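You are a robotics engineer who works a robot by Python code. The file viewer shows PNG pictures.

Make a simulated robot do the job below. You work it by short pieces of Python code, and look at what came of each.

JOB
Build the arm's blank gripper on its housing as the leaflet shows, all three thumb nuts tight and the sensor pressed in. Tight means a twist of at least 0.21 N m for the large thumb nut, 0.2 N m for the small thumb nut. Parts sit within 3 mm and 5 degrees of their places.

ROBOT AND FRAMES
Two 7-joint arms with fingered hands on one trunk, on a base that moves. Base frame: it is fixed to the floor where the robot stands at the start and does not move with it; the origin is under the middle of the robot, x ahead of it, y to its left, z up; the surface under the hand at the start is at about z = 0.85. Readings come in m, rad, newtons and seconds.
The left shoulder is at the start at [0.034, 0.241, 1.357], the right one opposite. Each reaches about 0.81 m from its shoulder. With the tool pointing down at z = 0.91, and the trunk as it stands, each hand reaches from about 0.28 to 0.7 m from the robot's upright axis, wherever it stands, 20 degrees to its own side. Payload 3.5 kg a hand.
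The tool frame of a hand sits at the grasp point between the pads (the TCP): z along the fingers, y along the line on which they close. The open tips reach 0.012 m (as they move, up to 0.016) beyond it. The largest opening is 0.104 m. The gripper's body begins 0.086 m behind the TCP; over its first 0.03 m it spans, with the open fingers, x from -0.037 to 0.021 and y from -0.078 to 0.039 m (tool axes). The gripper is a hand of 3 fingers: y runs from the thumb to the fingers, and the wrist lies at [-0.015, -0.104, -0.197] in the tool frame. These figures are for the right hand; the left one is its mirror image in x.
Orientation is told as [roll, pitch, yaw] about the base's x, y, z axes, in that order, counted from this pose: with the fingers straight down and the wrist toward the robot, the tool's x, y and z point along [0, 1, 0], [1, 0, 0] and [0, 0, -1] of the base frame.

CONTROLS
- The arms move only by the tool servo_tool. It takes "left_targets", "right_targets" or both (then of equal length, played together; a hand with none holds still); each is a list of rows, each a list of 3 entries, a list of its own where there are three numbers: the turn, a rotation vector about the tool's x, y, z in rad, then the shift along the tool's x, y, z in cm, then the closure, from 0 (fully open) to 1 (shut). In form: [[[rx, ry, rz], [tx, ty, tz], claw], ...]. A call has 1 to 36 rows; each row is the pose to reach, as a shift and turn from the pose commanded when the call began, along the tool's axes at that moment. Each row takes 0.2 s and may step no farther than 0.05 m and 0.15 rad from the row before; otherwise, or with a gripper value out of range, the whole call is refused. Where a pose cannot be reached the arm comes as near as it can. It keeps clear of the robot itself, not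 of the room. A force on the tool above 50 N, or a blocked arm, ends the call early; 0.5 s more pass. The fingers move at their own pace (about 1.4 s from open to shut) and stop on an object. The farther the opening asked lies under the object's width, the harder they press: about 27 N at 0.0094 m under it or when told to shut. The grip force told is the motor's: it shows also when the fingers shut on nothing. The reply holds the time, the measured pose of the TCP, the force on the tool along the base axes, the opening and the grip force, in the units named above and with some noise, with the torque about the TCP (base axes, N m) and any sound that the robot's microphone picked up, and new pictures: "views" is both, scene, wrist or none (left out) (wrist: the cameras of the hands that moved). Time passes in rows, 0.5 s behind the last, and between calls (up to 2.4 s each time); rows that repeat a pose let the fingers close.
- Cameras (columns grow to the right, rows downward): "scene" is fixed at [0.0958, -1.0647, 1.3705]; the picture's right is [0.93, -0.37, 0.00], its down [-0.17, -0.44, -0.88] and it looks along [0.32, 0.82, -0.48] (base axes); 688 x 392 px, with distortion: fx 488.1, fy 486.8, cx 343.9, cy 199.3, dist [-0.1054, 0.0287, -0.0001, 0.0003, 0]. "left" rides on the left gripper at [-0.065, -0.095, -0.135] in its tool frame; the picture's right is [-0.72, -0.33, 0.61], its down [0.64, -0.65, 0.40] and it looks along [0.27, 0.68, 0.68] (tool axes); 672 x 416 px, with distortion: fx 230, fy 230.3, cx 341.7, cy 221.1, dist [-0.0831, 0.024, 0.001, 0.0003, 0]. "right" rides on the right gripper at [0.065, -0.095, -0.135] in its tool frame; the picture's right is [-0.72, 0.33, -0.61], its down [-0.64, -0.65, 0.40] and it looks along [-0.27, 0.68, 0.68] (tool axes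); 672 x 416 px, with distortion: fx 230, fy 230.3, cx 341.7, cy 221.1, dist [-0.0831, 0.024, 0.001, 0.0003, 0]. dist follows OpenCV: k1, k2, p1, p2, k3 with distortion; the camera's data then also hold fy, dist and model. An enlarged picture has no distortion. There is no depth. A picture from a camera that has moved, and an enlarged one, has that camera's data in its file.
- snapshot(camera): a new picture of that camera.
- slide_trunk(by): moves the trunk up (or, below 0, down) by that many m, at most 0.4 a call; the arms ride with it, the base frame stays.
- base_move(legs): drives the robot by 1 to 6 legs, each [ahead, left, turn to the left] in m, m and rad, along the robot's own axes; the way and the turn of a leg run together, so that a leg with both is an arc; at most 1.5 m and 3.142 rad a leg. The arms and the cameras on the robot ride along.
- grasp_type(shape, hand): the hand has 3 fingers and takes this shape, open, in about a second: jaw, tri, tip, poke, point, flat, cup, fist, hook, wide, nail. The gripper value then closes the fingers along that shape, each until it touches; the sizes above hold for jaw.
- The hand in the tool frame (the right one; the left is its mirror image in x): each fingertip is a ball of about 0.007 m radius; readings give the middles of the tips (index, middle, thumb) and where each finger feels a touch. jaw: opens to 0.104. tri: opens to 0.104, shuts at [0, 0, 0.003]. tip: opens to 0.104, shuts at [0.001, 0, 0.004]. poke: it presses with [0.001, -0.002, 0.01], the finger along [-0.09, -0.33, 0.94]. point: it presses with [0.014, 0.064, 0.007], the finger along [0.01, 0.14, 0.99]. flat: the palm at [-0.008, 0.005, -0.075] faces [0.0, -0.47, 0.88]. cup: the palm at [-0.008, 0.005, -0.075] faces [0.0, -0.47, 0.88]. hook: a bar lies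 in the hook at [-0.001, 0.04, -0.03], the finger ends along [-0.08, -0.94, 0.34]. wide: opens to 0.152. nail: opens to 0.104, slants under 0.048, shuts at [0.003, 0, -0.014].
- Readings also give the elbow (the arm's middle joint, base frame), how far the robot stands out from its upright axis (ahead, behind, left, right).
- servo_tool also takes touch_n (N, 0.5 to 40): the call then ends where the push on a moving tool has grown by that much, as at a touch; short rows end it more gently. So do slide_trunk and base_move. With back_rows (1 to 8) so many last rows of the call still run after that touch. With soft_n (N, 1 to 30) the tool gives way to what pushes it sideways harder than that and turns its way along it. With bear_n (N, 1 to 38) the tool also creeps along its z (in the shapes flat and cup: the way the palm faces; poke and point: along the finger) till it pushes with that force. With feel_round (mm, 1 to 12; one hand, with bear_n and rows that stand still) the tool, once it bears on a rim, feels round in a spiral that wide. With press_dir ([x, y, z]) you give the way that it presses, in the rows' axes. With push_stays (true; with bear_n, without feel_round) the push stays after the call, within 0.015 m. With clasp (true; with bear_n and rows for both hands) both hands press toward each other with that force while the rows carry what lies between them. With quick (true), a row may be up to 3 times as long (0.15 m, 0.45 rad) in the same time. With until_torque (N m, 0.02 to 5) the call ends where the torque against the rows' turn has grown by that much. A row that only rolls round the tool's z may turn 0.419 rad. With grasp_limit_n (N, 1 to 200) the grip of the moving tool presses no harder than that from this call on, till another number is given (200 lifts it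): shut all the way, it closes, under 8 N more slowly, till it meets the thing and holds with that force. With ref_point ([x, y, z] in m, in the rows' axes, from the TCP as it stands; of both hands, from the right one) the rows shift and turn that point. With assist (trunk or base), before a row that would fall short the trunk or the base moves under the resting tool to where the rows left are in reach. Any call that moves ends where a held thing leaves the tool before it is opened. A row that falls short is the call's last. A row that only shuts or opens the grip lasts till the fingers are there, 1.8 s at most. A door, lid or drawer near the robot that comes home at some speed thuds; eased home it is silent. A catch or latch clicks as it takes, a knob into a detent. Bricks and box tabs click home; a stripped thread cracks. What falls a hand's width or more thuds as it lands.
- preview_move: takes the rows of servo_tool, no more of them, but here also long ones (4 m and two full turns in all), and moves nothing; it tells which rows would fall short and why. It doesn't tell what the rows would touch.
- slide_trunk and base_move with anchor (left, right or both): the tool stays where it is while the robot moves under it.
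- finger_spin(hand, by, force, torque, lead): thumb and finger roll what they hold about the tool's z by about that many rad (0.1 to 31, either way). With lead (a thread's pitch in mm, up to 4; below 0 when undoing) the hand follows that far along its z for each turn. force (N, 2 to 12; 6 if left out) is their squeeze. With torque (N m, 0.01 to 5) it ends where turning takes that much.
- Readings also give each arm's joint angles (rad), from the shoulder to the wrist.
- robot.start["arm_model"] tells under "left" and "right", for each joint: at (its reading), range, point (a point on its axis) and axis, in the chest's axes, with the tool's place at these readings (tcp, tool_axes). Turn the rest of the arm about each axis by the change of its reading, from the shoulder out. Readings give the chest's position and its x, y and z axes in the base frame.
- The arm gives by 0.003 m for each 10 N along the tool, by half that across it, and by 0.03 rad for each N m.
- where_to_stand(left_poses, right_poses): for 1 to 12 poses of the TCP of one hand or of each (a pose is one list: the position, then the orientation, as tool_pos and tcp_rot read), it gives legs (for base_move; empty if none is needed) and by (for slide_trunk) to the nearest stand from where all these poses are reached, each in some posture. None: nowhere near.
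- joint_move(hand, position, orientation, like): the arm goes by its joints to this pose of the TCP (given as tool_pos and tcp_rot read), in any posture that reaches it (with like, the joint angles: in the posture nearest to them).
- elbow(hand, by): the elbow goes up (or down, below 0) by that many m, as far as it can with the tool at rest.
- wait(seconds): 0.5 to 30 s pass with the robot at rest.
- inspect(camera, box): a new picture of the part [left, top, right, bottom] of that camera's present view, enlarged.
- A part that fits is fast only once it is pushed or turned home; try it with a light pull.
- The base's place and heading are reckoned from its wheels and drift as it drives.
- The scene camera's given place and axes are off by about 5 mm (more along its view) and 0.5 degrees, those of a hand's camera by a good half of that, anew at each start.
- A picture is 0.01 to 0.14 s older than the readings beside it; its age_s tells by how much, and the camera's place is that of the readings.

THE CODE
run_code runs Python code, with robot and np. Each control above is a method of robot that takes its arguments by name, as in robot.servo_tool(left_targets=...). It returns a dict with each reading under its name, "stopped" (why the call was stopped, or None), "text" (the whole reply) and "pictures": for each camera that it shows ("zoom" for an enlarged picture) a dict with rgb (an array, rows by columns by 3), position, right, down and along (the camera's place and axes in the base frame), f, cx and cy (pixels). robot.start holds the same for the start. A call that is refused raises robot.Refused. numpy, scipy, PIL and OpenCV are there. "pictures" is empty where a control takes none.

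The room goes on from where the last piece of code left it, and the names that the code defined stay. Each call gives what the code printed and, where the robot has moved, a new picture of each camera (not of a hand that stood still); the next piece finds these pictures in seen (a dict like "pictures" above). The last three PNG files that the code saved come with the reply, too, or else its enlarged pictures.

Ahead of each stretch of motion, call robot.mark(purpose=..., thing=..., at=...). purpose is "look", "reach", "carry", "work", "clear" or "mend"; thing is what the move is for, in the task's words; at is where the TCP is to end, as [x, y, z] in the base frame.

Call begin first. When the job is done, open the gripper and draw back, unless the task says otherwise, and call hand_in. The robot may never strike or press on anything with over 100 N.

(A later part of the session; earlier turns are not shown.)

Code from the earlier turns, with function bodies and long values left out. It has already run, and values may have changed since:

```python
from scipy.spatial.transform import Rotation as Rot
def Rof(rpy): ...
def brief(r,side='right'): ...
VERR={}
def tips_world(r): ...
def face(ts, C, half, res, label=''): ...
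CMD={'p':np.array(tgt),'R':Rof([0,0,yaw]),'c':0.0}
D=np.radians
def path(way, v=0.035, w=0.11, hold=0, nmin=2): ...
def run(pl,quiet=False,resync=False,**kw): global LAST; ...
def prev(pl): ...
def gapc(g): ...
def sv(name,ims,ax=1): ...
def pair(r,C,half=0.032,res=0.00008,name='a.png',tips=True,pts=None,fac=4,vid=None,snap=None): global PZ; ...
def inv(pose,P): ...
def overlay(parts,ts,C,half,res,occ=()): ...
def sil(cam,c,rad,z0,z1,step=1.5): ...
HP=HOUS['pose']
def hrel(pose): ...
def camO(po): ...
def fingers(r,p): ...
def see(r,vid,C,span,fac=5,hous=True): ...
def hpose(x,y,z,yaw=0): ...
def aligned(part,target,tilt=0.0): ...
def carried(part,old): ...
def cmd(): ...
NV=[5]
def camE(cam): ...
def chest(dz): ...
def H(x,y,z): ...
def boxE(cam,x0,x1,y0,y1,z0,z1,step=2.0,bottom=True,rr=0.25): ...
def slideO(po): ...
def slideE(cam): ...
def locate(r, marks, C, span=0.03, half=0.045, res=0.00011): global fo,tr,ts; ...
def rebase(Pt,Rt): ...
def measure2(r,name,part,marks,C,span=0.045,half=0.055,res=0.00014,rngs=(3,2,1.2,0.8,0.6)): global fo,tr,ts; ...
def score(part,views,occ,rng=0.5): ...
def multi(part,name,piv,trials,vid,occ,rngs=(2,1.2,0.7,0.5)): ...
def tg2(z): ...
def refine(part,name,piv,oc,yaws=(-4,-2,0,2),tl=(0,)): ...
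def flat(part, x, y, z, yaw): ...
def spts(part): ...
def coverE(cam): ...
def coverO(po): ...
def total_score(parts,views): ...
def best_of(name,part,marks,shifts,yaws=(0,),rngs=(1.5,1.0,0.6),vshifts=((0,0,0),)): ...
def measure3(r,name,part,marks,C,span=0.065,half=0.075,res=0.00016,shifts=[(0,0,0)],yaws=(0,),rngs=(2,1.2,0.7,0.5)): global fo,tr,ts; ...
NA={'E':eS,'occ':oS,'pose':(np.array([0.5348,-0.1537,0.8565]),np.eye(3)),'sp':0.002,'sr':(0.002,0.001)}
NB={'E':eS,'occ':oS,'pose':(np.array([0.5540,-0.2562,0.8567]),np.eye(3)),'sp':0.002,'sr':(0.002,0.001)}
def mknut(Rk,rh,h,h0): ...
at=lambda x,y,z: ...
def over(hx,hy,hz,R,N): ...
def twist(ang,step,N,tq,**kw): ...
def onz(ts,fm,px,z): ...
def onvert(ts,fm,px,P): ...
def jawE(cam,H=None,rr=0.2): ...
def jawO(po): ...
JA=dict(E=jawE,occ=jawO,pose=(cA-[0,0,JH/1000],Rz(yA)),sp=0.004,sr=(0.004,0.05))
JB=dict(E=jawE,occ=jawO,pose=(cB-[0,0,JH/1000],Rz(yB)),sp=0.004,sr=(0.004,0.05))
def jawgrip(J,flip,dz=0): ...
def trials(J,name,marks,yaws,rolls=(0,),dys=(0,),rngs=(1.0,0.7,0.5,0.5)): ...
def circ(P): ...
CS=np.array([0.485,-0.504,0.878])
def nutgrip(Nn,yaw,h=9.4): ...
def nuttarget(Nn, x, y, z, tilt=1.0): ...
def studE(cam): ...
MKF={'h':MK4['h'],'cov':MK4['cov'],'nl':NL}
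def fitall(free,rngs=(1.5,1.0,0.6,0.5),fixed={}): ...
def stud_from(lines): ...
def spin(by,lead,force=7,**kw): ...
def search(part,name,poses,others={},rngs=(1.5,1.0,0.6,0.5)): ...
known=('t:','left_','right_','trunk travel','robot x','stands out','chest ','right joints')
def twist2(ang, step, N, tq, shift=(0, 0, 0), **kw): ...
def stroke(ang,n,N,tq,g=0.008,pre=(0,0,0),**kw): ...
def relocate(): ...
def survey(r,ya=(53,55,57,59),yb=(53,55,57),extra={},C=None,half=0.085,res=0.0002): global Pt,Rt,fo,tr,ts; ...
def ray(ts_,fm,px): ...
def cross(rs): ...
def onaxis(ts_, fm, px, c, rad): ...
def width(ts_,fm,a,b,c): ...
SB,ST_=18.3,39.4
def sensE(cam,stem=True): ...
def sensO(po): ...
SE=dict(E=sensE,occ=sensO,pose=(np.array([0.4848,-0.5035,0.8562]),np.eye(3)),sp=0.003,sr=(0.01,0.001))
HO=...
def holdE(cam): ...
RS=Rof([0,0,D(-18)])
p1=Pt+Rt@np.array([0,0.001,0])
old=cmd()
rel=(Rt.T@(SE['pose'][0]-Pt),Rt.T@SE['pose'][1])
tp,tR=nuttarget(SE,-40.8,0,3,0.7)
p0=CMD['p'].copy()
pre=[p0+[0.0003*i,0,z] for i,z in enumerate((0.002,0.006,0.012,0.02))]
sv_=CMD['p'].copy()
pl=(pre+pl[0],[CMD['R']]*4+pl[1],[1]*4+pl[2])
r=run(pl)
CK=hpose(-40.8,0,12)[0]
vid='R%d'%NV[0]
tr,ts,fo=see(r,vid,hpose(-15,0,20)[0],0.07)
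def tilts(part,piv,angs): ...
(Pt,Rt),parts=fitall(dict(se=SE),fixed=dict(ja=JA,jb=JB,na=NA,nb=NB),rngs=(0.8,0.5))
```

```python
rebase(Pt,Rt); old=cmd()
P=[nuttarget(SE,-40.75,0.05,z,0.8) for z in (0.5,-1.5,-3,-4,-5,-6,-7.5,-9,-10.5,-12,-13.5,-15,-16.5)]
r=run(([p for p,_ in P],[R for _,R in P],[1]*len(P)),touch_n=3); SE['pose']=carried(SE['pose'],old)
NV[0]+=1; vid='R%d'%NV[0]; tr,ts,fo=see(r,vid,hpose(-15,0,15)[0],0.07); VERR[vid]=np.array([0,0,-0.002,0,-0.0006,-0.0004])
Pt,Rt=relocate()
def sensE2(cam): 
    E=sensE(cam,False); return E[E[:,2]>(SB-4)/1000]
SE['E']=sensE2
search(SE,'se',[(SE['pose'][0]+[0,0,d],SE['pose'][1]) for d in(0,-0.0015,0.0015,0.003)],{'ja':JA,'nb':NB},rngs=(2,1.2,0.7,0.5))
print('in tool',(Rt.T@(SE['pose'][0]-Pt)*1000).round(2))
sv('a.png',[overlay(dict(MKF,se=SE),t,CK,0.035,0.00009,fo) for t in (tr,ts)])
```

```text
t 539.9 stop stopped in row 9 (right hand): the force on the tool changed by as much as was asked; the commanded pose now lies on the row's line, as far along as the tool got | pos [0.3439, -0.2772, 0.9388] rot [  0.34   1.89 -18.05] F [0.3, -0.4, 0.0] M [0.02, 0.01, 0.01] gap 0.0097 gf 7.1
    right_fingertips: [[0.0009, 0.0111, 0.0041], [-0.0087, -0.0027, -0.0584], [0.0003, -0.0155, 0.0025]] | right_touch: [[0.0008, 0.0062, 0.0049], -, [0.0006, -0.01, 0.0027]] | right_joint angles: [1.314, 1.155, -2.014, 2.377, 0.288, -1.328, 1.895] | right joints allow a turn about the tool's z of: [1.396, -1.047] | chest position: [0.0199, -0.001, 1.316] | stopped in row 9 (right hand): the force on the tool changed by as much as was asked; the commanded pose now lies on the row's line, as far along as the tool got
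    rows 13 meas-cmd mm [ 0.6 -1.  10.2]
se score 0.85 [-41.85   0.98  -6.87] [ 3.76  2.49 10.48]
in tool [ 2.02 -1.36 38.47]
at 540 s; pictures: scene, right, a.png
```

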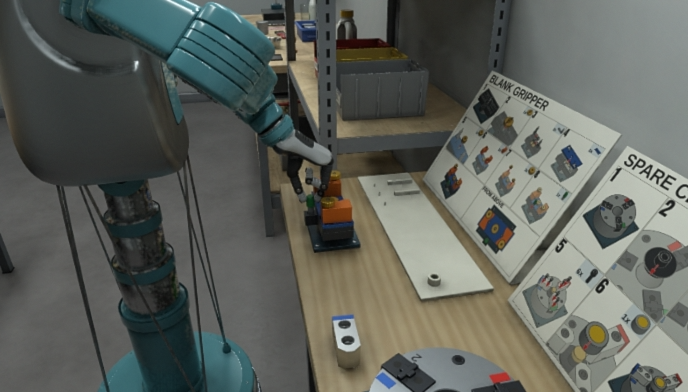

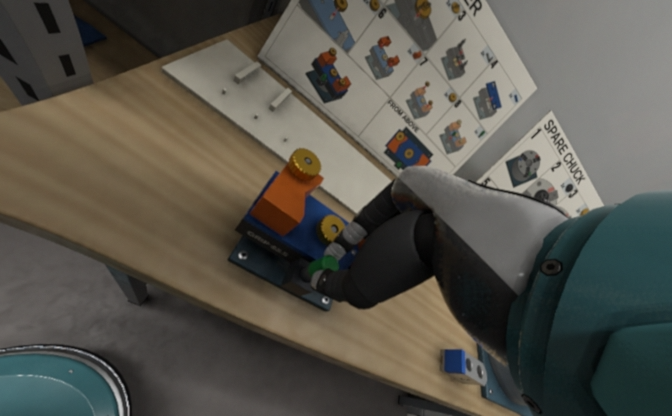

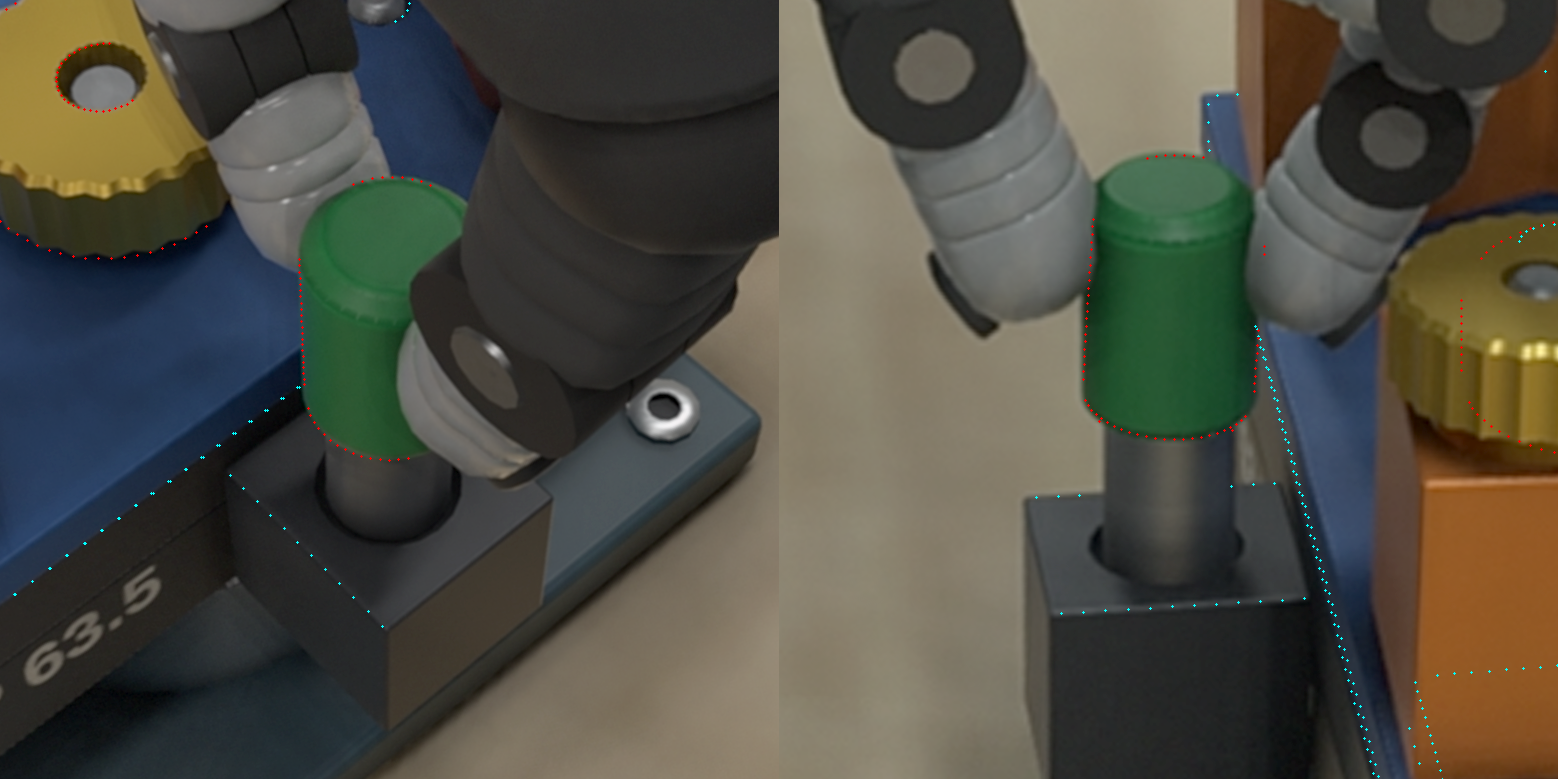

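```python
rebase(Pt,Rt); old=cmd()
topn=inv(HP,SE['pose'][0]+SE['pose'][1][:,2]*0.034)*1000; print(topn.round(2))
d=HP[1]@np.array([-40.75-topn[0],0.1-topn[1],0])/1000
p0,R0=cmd(); dz=[0,0.0006,0.0015,0.0027,0.004,0.0055,0.007,0.0085,0.01]
r=run(([p0+d-[0,0,z] for z in dz],[R0]*len(dz),[1]*len(dz)),touch_n=5); SE['pose']=carried(SE['pose'],old)
NV[0]+=1; vid='R%d'%NV[0]; tr,ts,fo=see(r,vid,hpose(-15,0,15)[0],0.07); VERR[vid]=np.array([0,0,-0.002,0,-0.0006,-0.0004])
Pt,Rt=relocate(); z0=inv(HP,SE['pose'][0])[2]*1000
search(SE,'se',[hpose(-40.8,0,z0+q) for q in(0,-1.5,1.5,3)],{'ja':JA,'nb':NB},rngs=(2,1.2,0.7,0.5))
print('in tool',(Rt.T@(SE['pose'][0]-Pt)*1000).round(2))
sv('a.png',[overlay(dict(MKF,se=SE),t,CK,0.035,0.00009,fo) for t in (tr,ts)])
```

```text
[-39.99  -0.95  27.03]
t 542.0 stop None | pos [0.3436, -0.2751, 0.9302] rot [  0.34   1.89 -18.05] F [0.8, -1.1, -0.1] M [0.0, 0.0, 0.02] gap 0.0087 gf 7.2
    right_fingertips: [[0.0006, 0.01, 0.0044], [-0.0087, -0.0027, -0.0584], [-0.0002, -0.0158, 0.0032]] | right_touch: [[0.001, 0.0063, 0.0047], -, [-0.0005, -0.0092, 0.0034]] | right_joint angles: [1.288, 1.136, -2.016, 2.351, 0.264, -1.321, 1.913] | right joints allow a turn about the tool's z of: [1.396, -1.047] | chest position: [0.0199, -0.001, 1.316]
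    rows 9 meas-cmd mm [0.6 0.9 2. ]
se score 0.81 [-42.27   1.1  -16.42] [1.51 3.29 0.05]
in tool [ 0.73 -1.47 38.73]
at 542 s; pictures: scene, right, a.png
```

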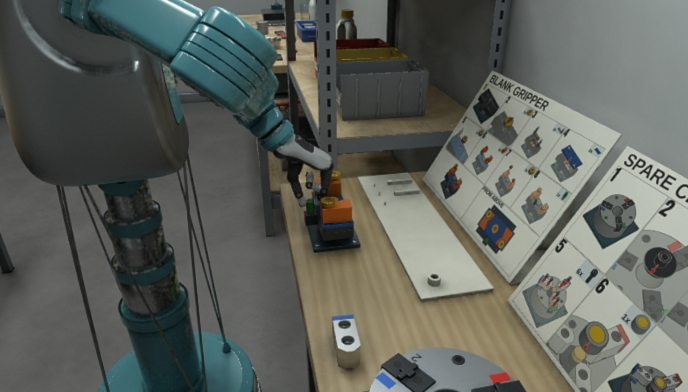

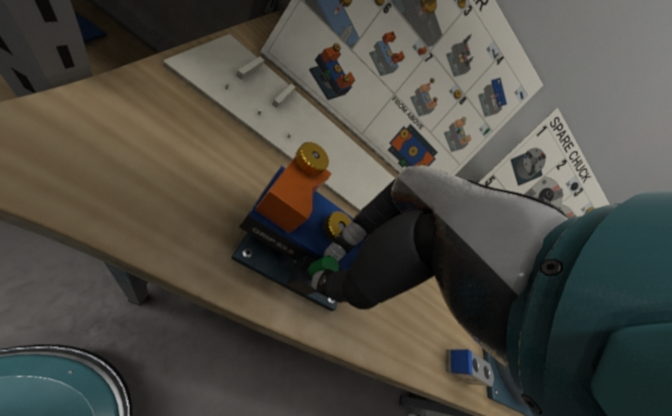

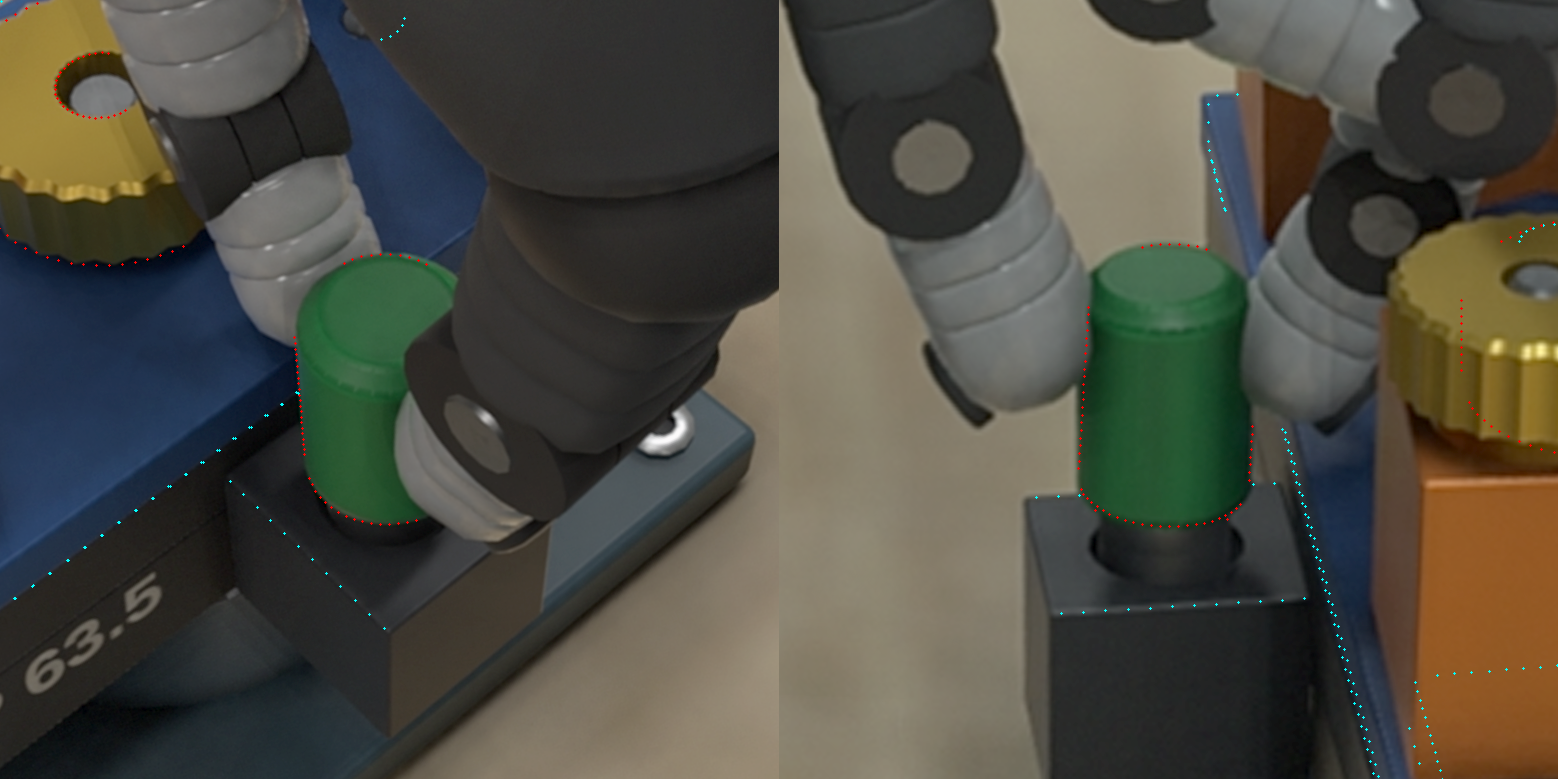

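```python
rebase(Pt,Rt); p0,R0=cmd()
Rk=Rof([0,0,D(-14)]); NK=np.array([0.001,-0.0005,0.010])
hov=over(-40.8,0,34,Rk,NK)
robot.mark(purpose='work',thing='sensor',at=[float(x) for x in over(-40.8,0,17.5,Rk,NK)])
r=run(([p0],[R0],[gapc(0.022)]))
r=run(path([(p0+[0,0,0.012],None,None),(hov,Rk,None)],v=0.01))
r=robot.grasp_type(shape='poke',hand='right'); brief(r); CMD['c']=0
print([l for l in r['text'].split('\n') if l.startswith(('right_f','right_t','right_s'))])
NV[0]+=1; vid='R%d'%NV[0]; tr,ts,fo=see(r,vid,hpose(-15,0,15)[0],0.07); VERR[vid]=np.array([0,0,-0.002,0,-0.0006,-0.0004])
Pt,Rt=relocate()
search(SE,'se',[hpose(-40.8,0,q) for q in(-16.5,-18,-19.5,-21,-22.5)],{'ja':JA,'nb':NB},rngs=(2,1.2,0.7,0.5))
print(hrel((Pt+Rt@NK,Rt)))
sv('a.png',[overlay(dict(MKF,se=SE),t,CK+[0,0,0.01],0.04,0.0001,fo) for t in (tr,ts)])
```

```text
t 543.5 stop None | pos [0.3423, -0.2748, 0.9294] rot [  0.34   1.89 -18.05] F [-1.9, -0.6, 0.2] M [-0.02, 0.0, -0.02] gap 0.0224 gf 0.1
    right_mean force: [-0.47, 0.17, 0.03] | right_fingertips: [[0.0005, 0.0169, 0.0046], [-0.0083, -0.0035, -0.05], [-0.0003, -0.019, 0.0037]] | right_touch: [[0.0028, 0.0269, 0.0005], -, -] | right_joint angles: [1.286, 1.136, -2.016, 2.354, 0.262, -1.323, 1.915] | right joints allow a turn about the tool's z of: [1.396, -1.047] | chest position: [0.0197, -0.001, 1.3161]
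    rows 1 meas-cmd mm [-1.4  1.   0.5]
t 544.8 stop None | pos [0.3432, -0.2765, 0.9514] rot [ -0.23   0.06 -13.92] F [-1.0, -0.3, 0.3] M [0.01, 0.01, 0.03] gap 0.0224 gf 0.1
    right_fingertips: [[-0.0005, 0.0181, 0.0038], [-0.0095, -0.0036, -0.0464], [-0.0003, -0.019, 0.0037]] | right_joint angles: [1.321, 1.189, -2.007, 2.421, 0.251, -1.319, 1.827] | right joints allow a turn about the tool's z of: [1.396, -0.873] | chest position: [0.0199, -0.001, 1.3161]
    rows 4 meas-cmd mm [ 0.3 -0.2  0.7]
t 546.4 stop None | pos [0.3425, -0.2769, 0.9503] rot [ -0.23   0.17 -13.92] F [1.2, -0.4, -1.0] M [0.02, 0.04, 0.0] gap 0.0 gf 0.0
['right_tool_pos: [0.3425, -0.2769, 0.9503]', 'right_tcp_rot: [-0.004, 0.003, -0.243]', 'right_force: [1.2, -0.4, -1.0]', 'right_finger_gap: 0.0', 'right_shape: poke', 'right_fingertips: [[0.001, 0.0105, 0.0058], [-0.0093, -0.003, -0.0412], [0.036, 0.04, -0.0315]]']
se score 0.88 [-41.05   1.59 -21.95] [ 2.81 -0.49 -0.02]
(array([-41.57,   0.21,  33.43]), array([-179.83,   -0.18,   86.28]))
at 546 s; pictures: scene, right, a.png
```

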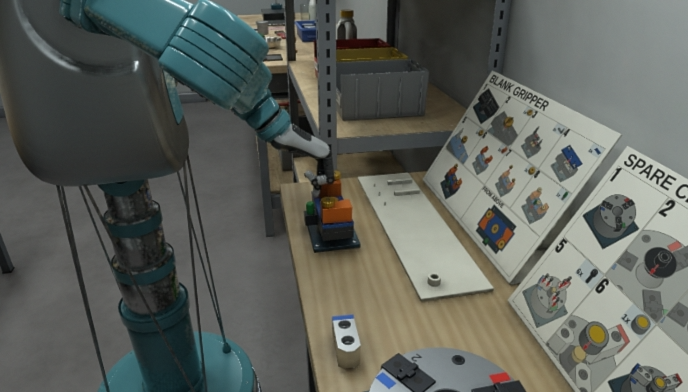

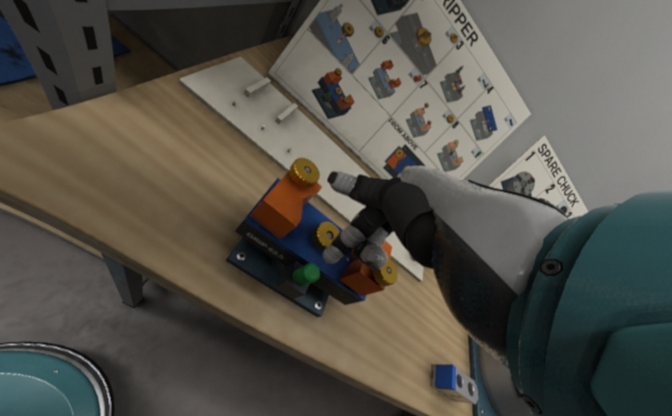

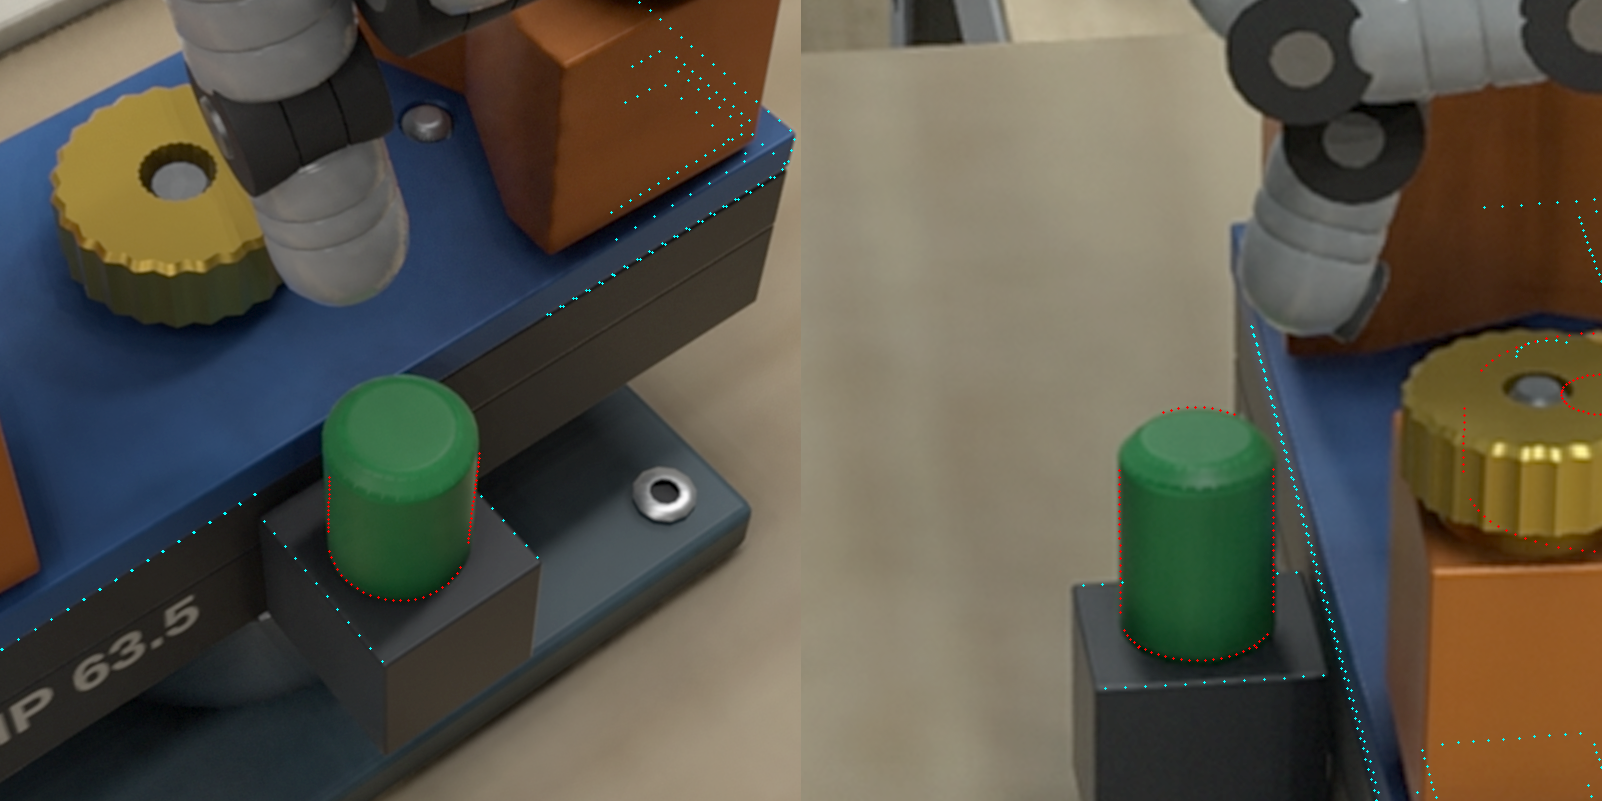

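```python
r=robot.wait(seconds=0.5); brief(r); print(r['right_fingertips'],r.get('right_touch'))
```

```text
t 546.9 stop None | pos [0.3426, -0.2769, 0.9503] rot [ -0.23   0.17 -13.92] F [-0.4, -0.4, 0.1] M [0.04, 0.03, 0.03] gap 0.0 gf 0.0
[[0.0002, 0.0106, 0.0062], [-0.0091, -0.004, -0.0469], [0.0351, 0.04, -0.0297]] None
at 547 s; pictures: scene
```

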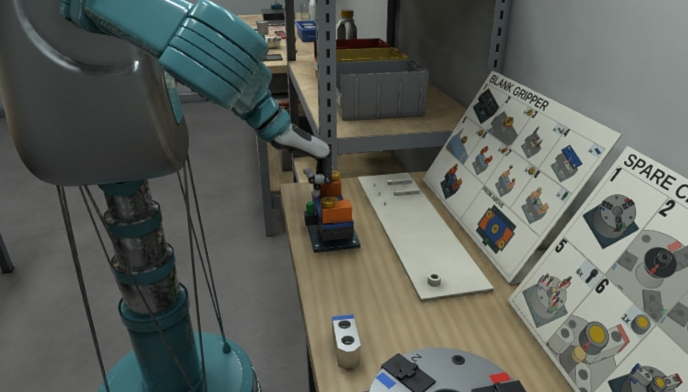

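```python
pair(r,np.array(r['right_tool_pos'])+[0.01,0.005,0.03],half=0.07,res=0.00018,fac=2.2)
```

```text
at 547 s; pictures: a.png
```

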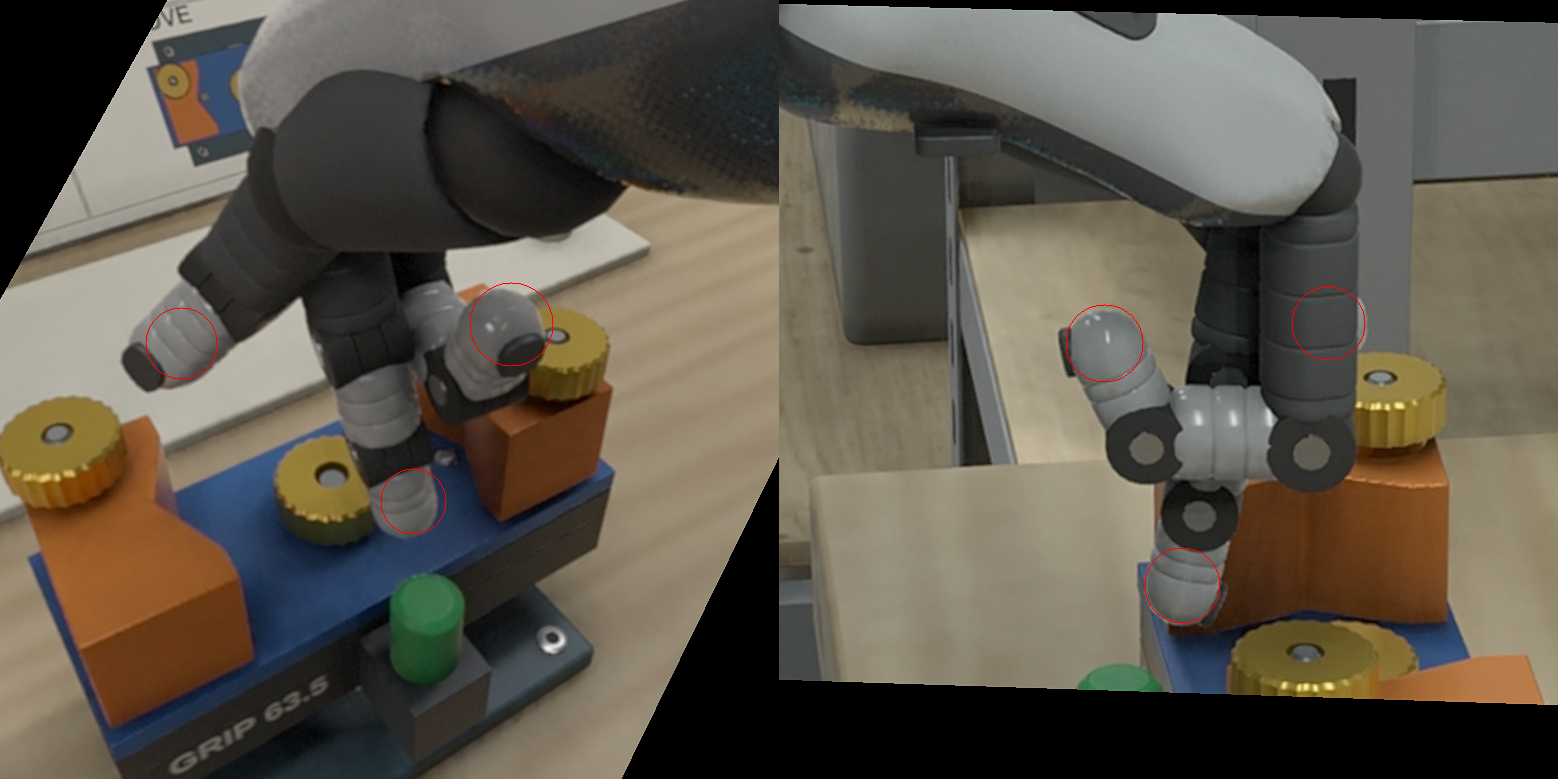

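```python
rebase(Pt,Rt); NK=np.array([0.0004,0.0112,0.013])
r=run(path([(over(-40.8,0,21.5,Rk,NK),Rk,None)],v=0.006,hold=1))
NV[0]+=1; vid='R%d'%NV[0]; tr,ts,fo=see(r,vid,hpose(-15,0,15)[0],0.07); VERR[vid]=np.array([0,0,-0.002,0,-0.0006,-0.0004])
Pt,Rt=relocate(); print(hrel((Pt+Rt@NK,Rt)))
SE['sr']=(0.005,0.001)
search(SE,'se',[hpose(-40.8,0,q) for q in(-21,-22.5)],{'ja':JA,'nb':NB},rngs=(1.5,1.0,0.7,0.5))
ref0=[face(t,CK,0.03,0.00008)[0] for t in (tr,ts)]
sv('a.png',ref0)
```

```text
t 548.4 stop None | pos [0.3319, -0.2731, 0.9422] rot [ -0.23   0.17 -13.92] F [-1.4, -0.6, 0.0] M [0.01, 0.02, 0.0] gap 0.0 gf 0.1
    right_fingertips: [[0.0008, 0.0104, 0.0058], [-0.0091, -0.004, -0.0469], [0.0351, 0.04, -0.0297]] | right_joint angles: [1.281, 1.18, -2.021, 2.428, 0.201, -1.335, 1.859] | right joints allow a turn about the tool's z of: [1.396, -1.047] | chest position: [0.0199, -0.001, 1.3161]
    rows 5 meas-cmd mm [ 0.2 -0.2  1. ]
(array([-40.53,  -0.21,  21.82]), array([-1.7968e+02, -1.7000e-01,  8.6330e+01]))
se score 0.97 [-41.3    0.15 -21.91] [-0.03  0.02  0.  ]
at 548 s; pictures: scene, right, a.png
```

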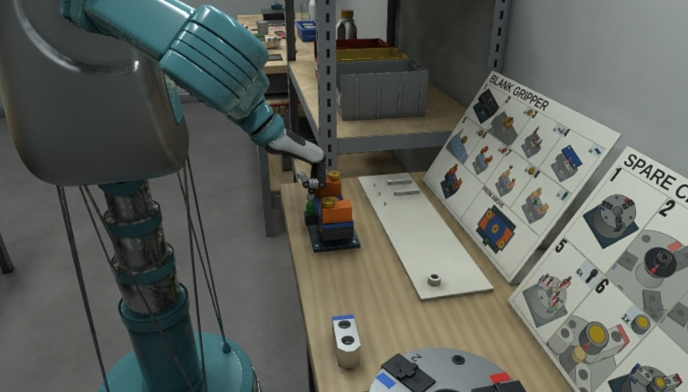

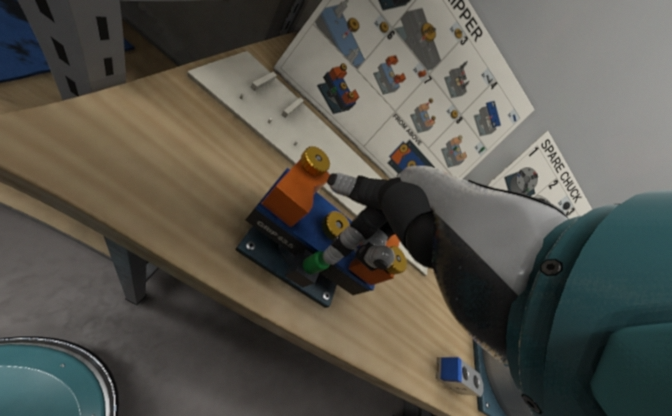

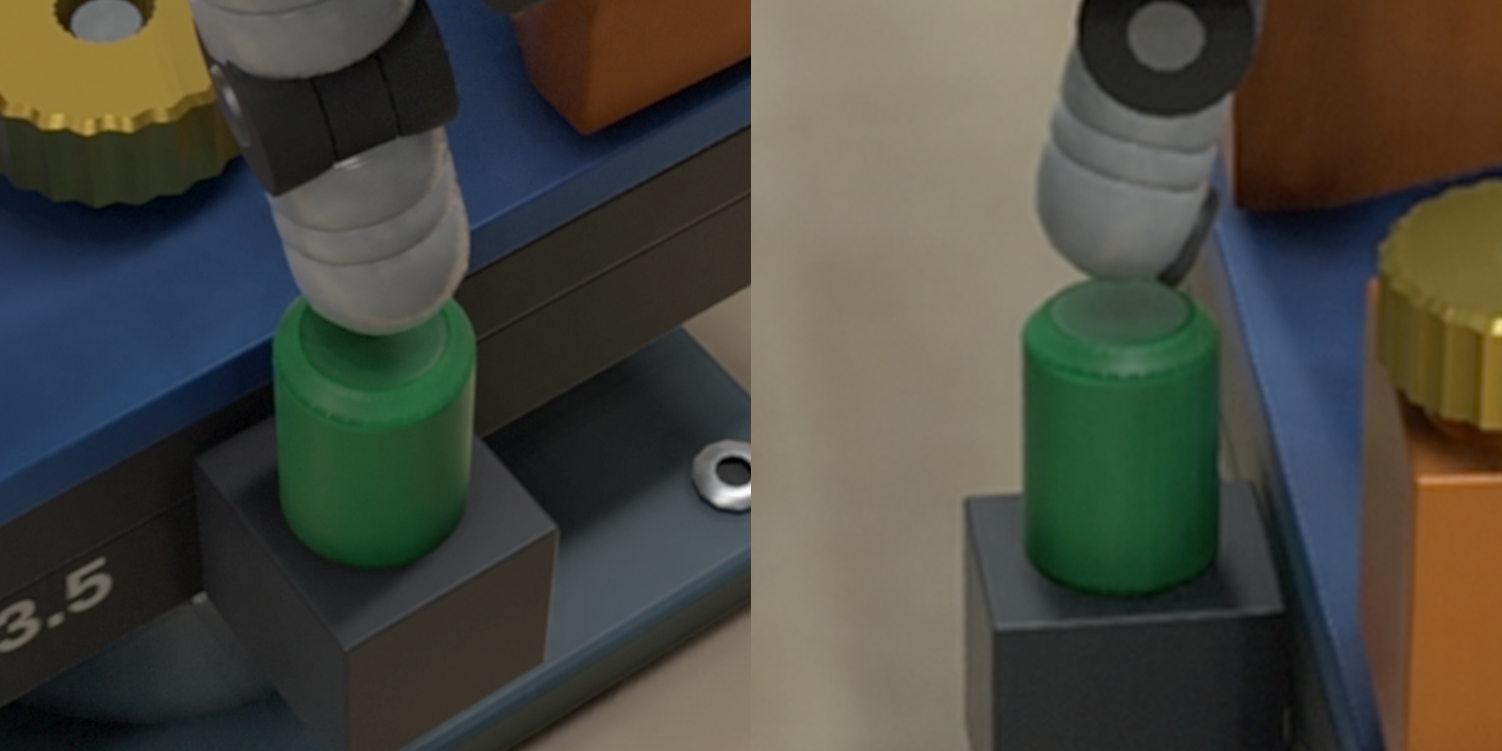

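```python
p0,R0=cmd(); dz=np.arange(1,14)*0.0013
r=run(([p0-[0,0,z] for z in dz],[R0]*len(dz),[0]*len(dz)),touch_n=20)
print([l for l in r['text'].split('\n') if not l.startswith(known)])
NV[0]+=1; vid='R%d'%NV[0]; tr,ts,fo=see(r,vid,hpose(-15,0,15)[0],0.07); VERR[vid]=np.array([0,0,-0.002,0,-0.0006,-0.0004])
Pt,Rt=relocate(); print(hrel((Pt+Rt@NK,Rt)))
search(SE,'se',[hpose(-40.8,0,q) for q in(-21.5,-23,-24.5)],{'ja':JA,'nb':NB},rngs=(1.5,1.0,0.7,0.5))
sv('a.png',[face(t,CK,0.03,0.00008)[0] for t in (tr,ts)])
```

```text
t 551.2 stop stopped in row 12 (right hand): the force on the tool changed by as much as was asked; the commanded pose now lies on the row's line, as far along as the tool got | pos [0.3369, -0.2739, 0.9368] rot [ -0.11  -1.15 -14.09] F [-1.1, 0.4, 1.6] M [0.05, -0.01, -0.01] gap 0.0 gf 0.0
    right_fingertips: [[0.0027, 0.0002, 0.0026], [-0.0091, -0.004, -0.0469], [0.0372, 0.0387, -0.0305]] | right_touch: [[0.0056, 0.0036, 0.0106], -, -] | right_joint angles: [1.255, 1.171, -2.014, 2.407, 0.164, -1.333, 1.873] | right joints allow a turn about the tool's z of: [1.396, -1.047] | chest position: [0.0197, -0.001, 1.316] | heard: snap | stopped in row 12 (right hand): the force on the tool changed by as much as was asked; the commanded pose now lies on the row's line, as far along as the tool got
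    rows 13 meas-cmd mm [ 5.2 -1.  12.5]
['heard: snap', "stopped in row 12 (right hand): the force on the tool changed by as much as was asked; the commanded pose now lies on the row's line, as far along as the tool got"]
(array([-35.07,  -0.7 ,  17.02]), array([179.02,  -0.21,  86.04]))
se score 0.94 [-4.108e+01 -3.000e-02 -2.175e+01] [-0.   -0.04 -0.  ]
at 551 s; pictures: scene, right, a.png
```

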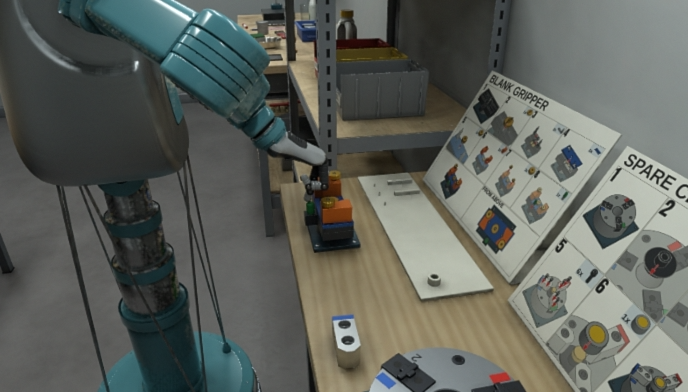

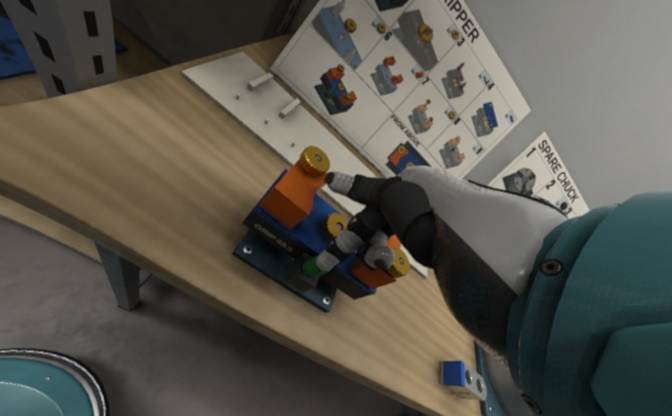

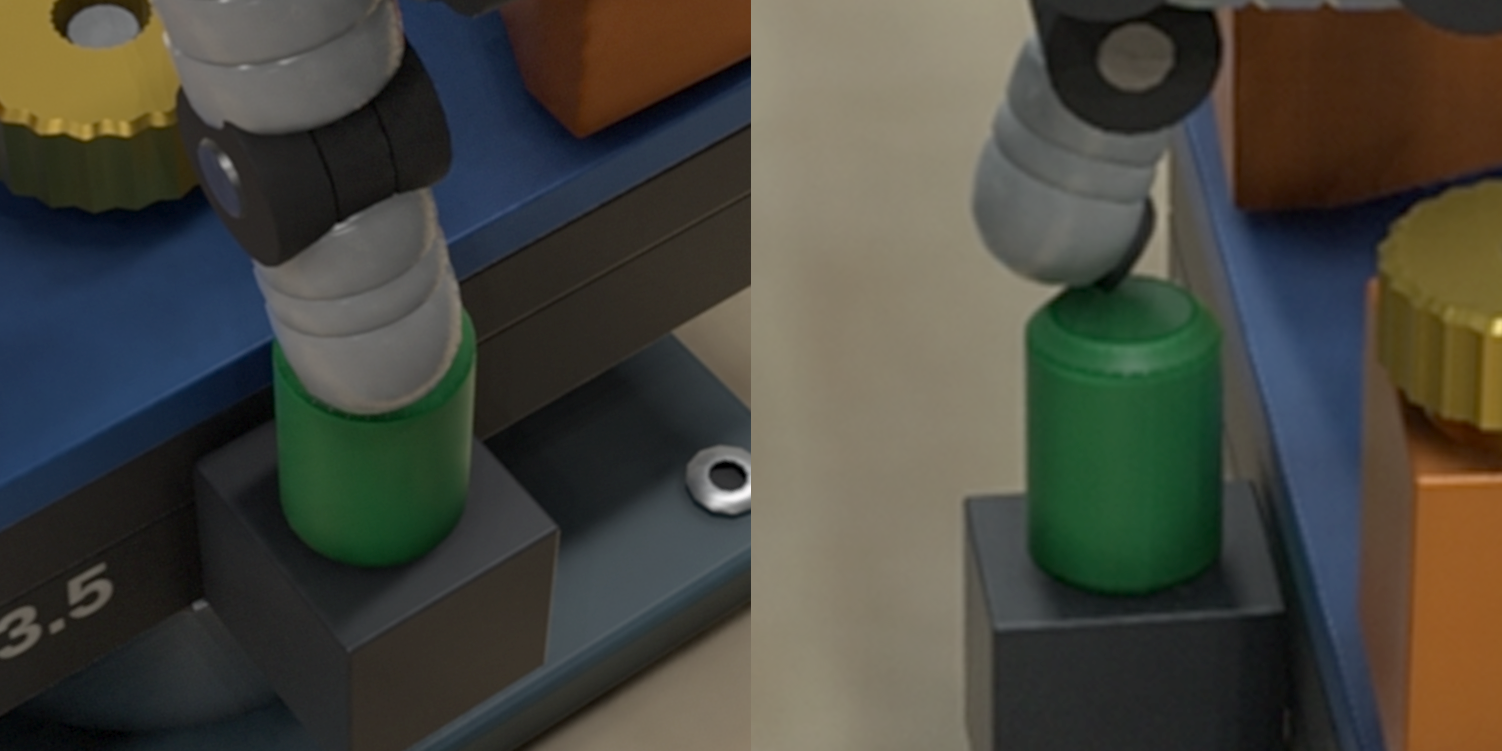

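```python
p0,R0=cmd(); endp=np.array([0.365,-0.345,1.06])
robot.mark(purpose='clear',thing='sensor',at=[float(x) for x in endp])
pl=path([(p0+[0,0,0.04],None,0),(endp,D(-25),0)],v=0.025); prev(pl)
r=run(pl)
r=robot.grasp_type(shape='jaw',hand='right'); brief(r); CMD['c']=0; print(r['right_fingertips'],[l for l in r['text'].split('\n') if not l.startswith(known)])
SE['sr']=(0.03,0.001)
survey(r,ya=(52,53,54),yb=(54,55,56),extra=dict(se=SE),C=hpose(-5,0,20)[0],half=0.08,res=0.00018)
```

```text
preview: right hand would fall short: row 4, 5, 6, 7 (row 4: joint 4 at its end (1 is at the shoulder); short by 0.019 m and 0.017 rad; another posture of the arm reaches the last pose; with assist the robot looks for a place from which the rows are in reach) | right fingertips at the last pose, as now bent (base frame): [[0.367, -0.344, 1.057], [0.358, -0.353, 1.107], [0.416, -0.329, 1.091]]
t 552.5 stop None | pos [0.3372, -0.2749, 0.9814] rot [ -0.11  -1.15 -14.15] F [0.5, 0.0, 0.0] M [0.03, 0.03, -0.02] gap 0.0 gf 0.1
    right_fingertips: [[0.0024, 0.0036, 0.0033], [-0.0091, -0.004, -0.0469], [0.0361, 0.0395, -0.0308]] | right_joint angles: [1.337, 1.234, -1.944, 2.512, 0.295, -1.389, 1.792] | right hand out of reach, approached as far as the arm can: row 4 (row 4: joint 4 at its end (1 is at the shoulder); short by 0.02 m and 0.017 rad) | right joints allow a turn about the tool's z of: [1.222, -0.873] | chest position: [0.0199, -0.001, 1.316]
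    rows 9 meas-cmd mm [-27.8  70.1 -78.6]
t 553.4 stop None | pos [0.3372, -0.2748, 0.9812] rot [ -0.11  -1.15 -14.15] F [0.2, 0.4, -0.1] M [-0.02, 0.02, 0.02] gap 0.0439 gf 0.0
[[0.0002, 0.0488, 0.0047], [-0.0121, 0.0564, 0.0039], [0.02, 0.0463, -0.0366]] []
nb score 1.00 [-15.55 -53.72  36.59] [-1.33  1.79 10.32]
ja score 0.68 [-16.13 -53.85   6.57] [-2.45  1.67  0.04]
na score 0.88 [16.12 54.95 36.48] [ 0.74  0.85 10.35]
jb score 0.66 [15.81 55.95  8.03] [ -1.22  -0.53 178.41]
  R94/h n=120 in=111; R94/cov n=131 in=104; R94/nl n=118 in=96; R94/ja n=20 in=9; R94/jb n=100 in=76; R94/na n=103 in=83; R94/se n=65 in=50; S0/ja n=115 in=96; S0/jb n=87 in=66; S0/na n=7 in=4; S0/nb n=103 in=95; S0/se n=80 in=60
  view R94 err mm [ 0.1  -0.13 -1.31] mrad [ 2.7 -2.4 -3.9]
ja [-16.11 -53.82   6.52] [-2.56  1.72  0.13]
jb [15.79 55.97  8.  ] [ -1.28  -0.56 178.38]
na [16.11 54.95 36.47] [ 0.72  0.9  10.35]
nb [-15.57 -53.72  36.58] [-1.34  1.91 10.32]
se [-41.75   1.23 -21.54] [2.82 1.56 0.03]
at 557 s; pictures: scene, right, a.png
```

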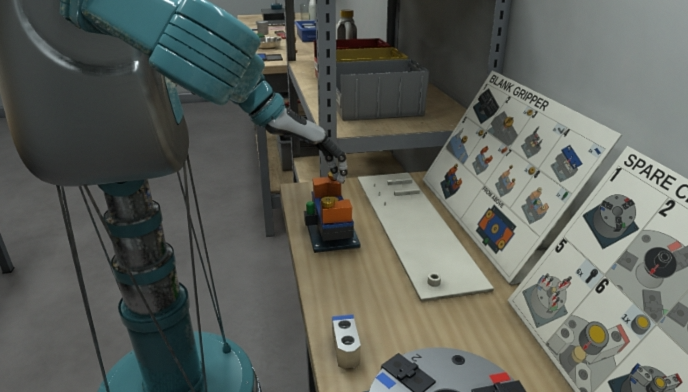

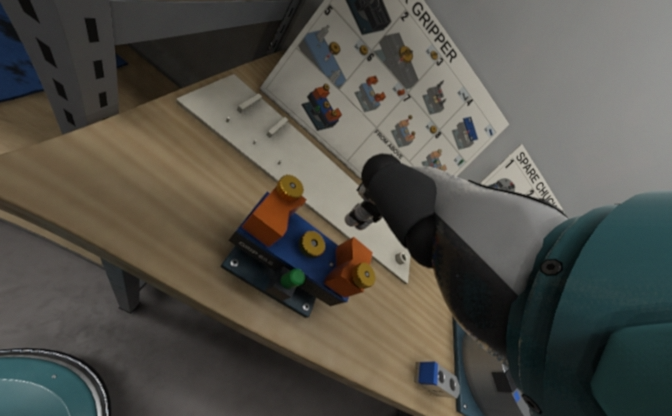

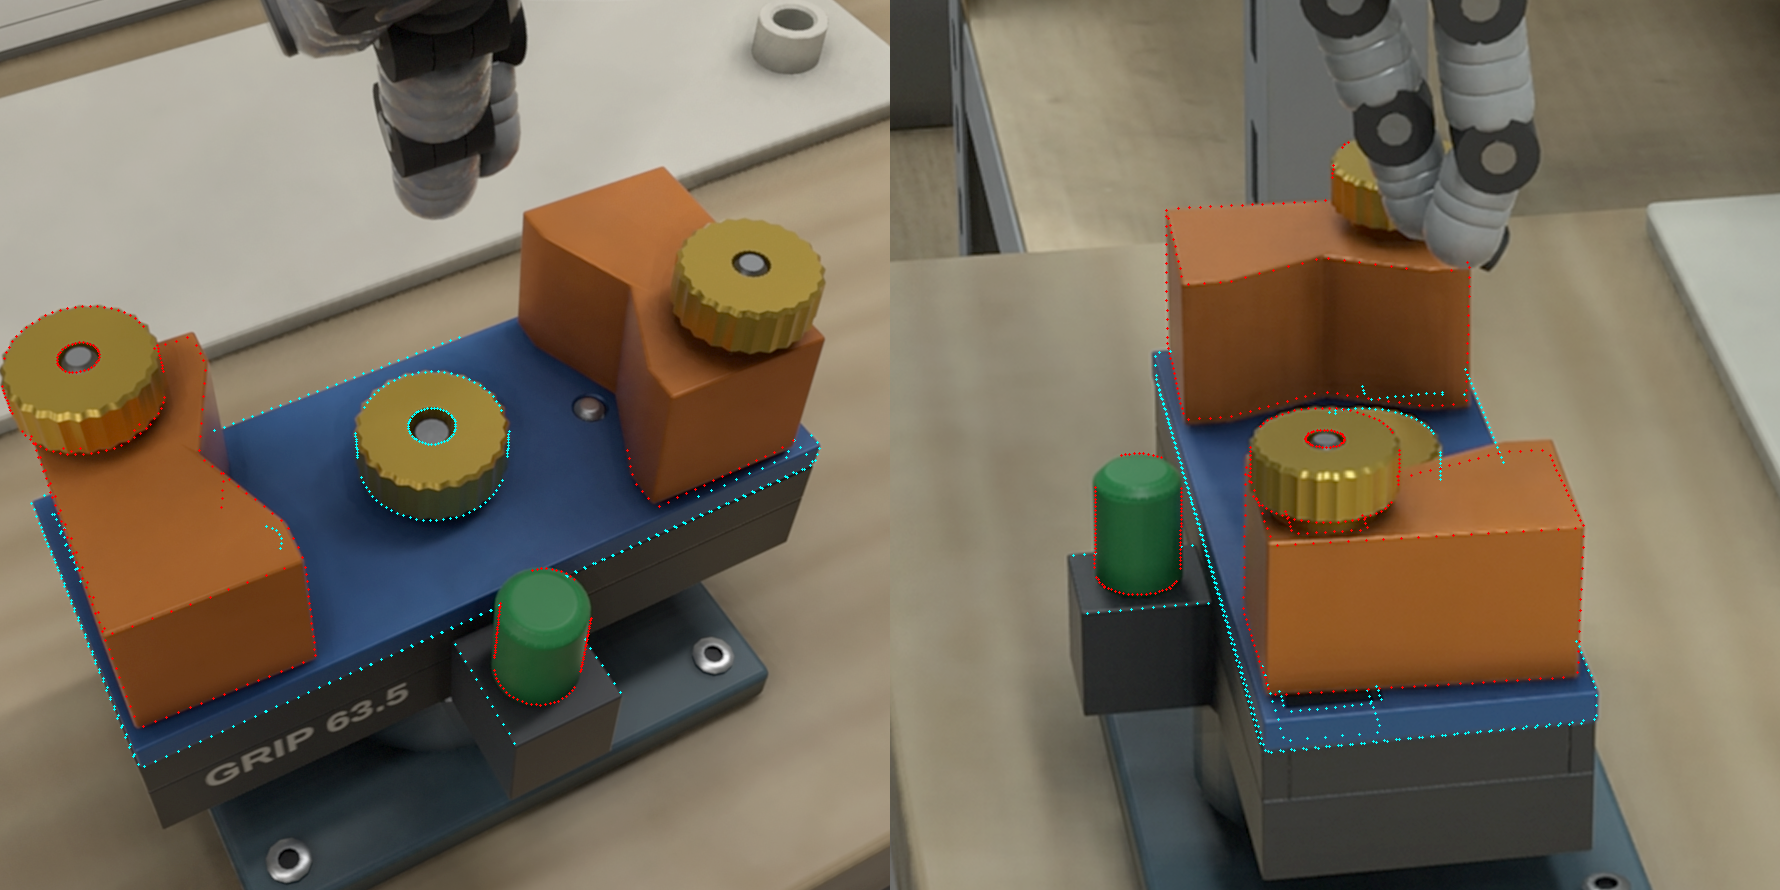

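```python
CMD['p']=np.array(r['right_tool_pos']); CMD['R']=Rof(r['right_tcp_rot']); CMD['c']=0
prev(([CMD['p']],[CMD['R']],[0])); print(tips_world(r).round(3))
p0=CMD['p'].copy()
for endp,mid in ((np.array([0.42,-0.41,1.06]),p0+[0.02,-0.02,0.022]),(np.array([0.40,-0.45,1.05]),p0+[0.015,-0.025,0.02])):
    pl=path([(mid,None,0),(endp,D(-22),0)],v=0.025); prev(pl)
pair(r,np.array(r['right_tool_pos'])+[0.03,0.0,0.04],half=0.07,res=0.00018,fac=2.2)
```

```text
preview: every row is in reach | right fingertips at the last pose, as now bent (base frame): [[0.392, -0.29, 0.978], [0.394, -0.302, 0.977], [0.385, -0.272, 1.021]]
[[ 0.385 -0.287  0.977]
 [ 0.389 -0.3    0.978]
 [ 0.386 -0.266  1.019]]
preview: every row is in reach | right fingertips at the last pose, as now bent (base frame): [[0.473, -0.432, 1.055], [0.473, -0.445, 1.054], [0.469, -0.414, 1.099]]
preview: every row is in reach | right fingertips at the last pose, as now bent (base frame): [[0.453, -0.472, 1.045], [0.453, -0.485, 1.044], [0.449, -0.454, 1.089]]
at 561 s; pictures: scene, a.png
```

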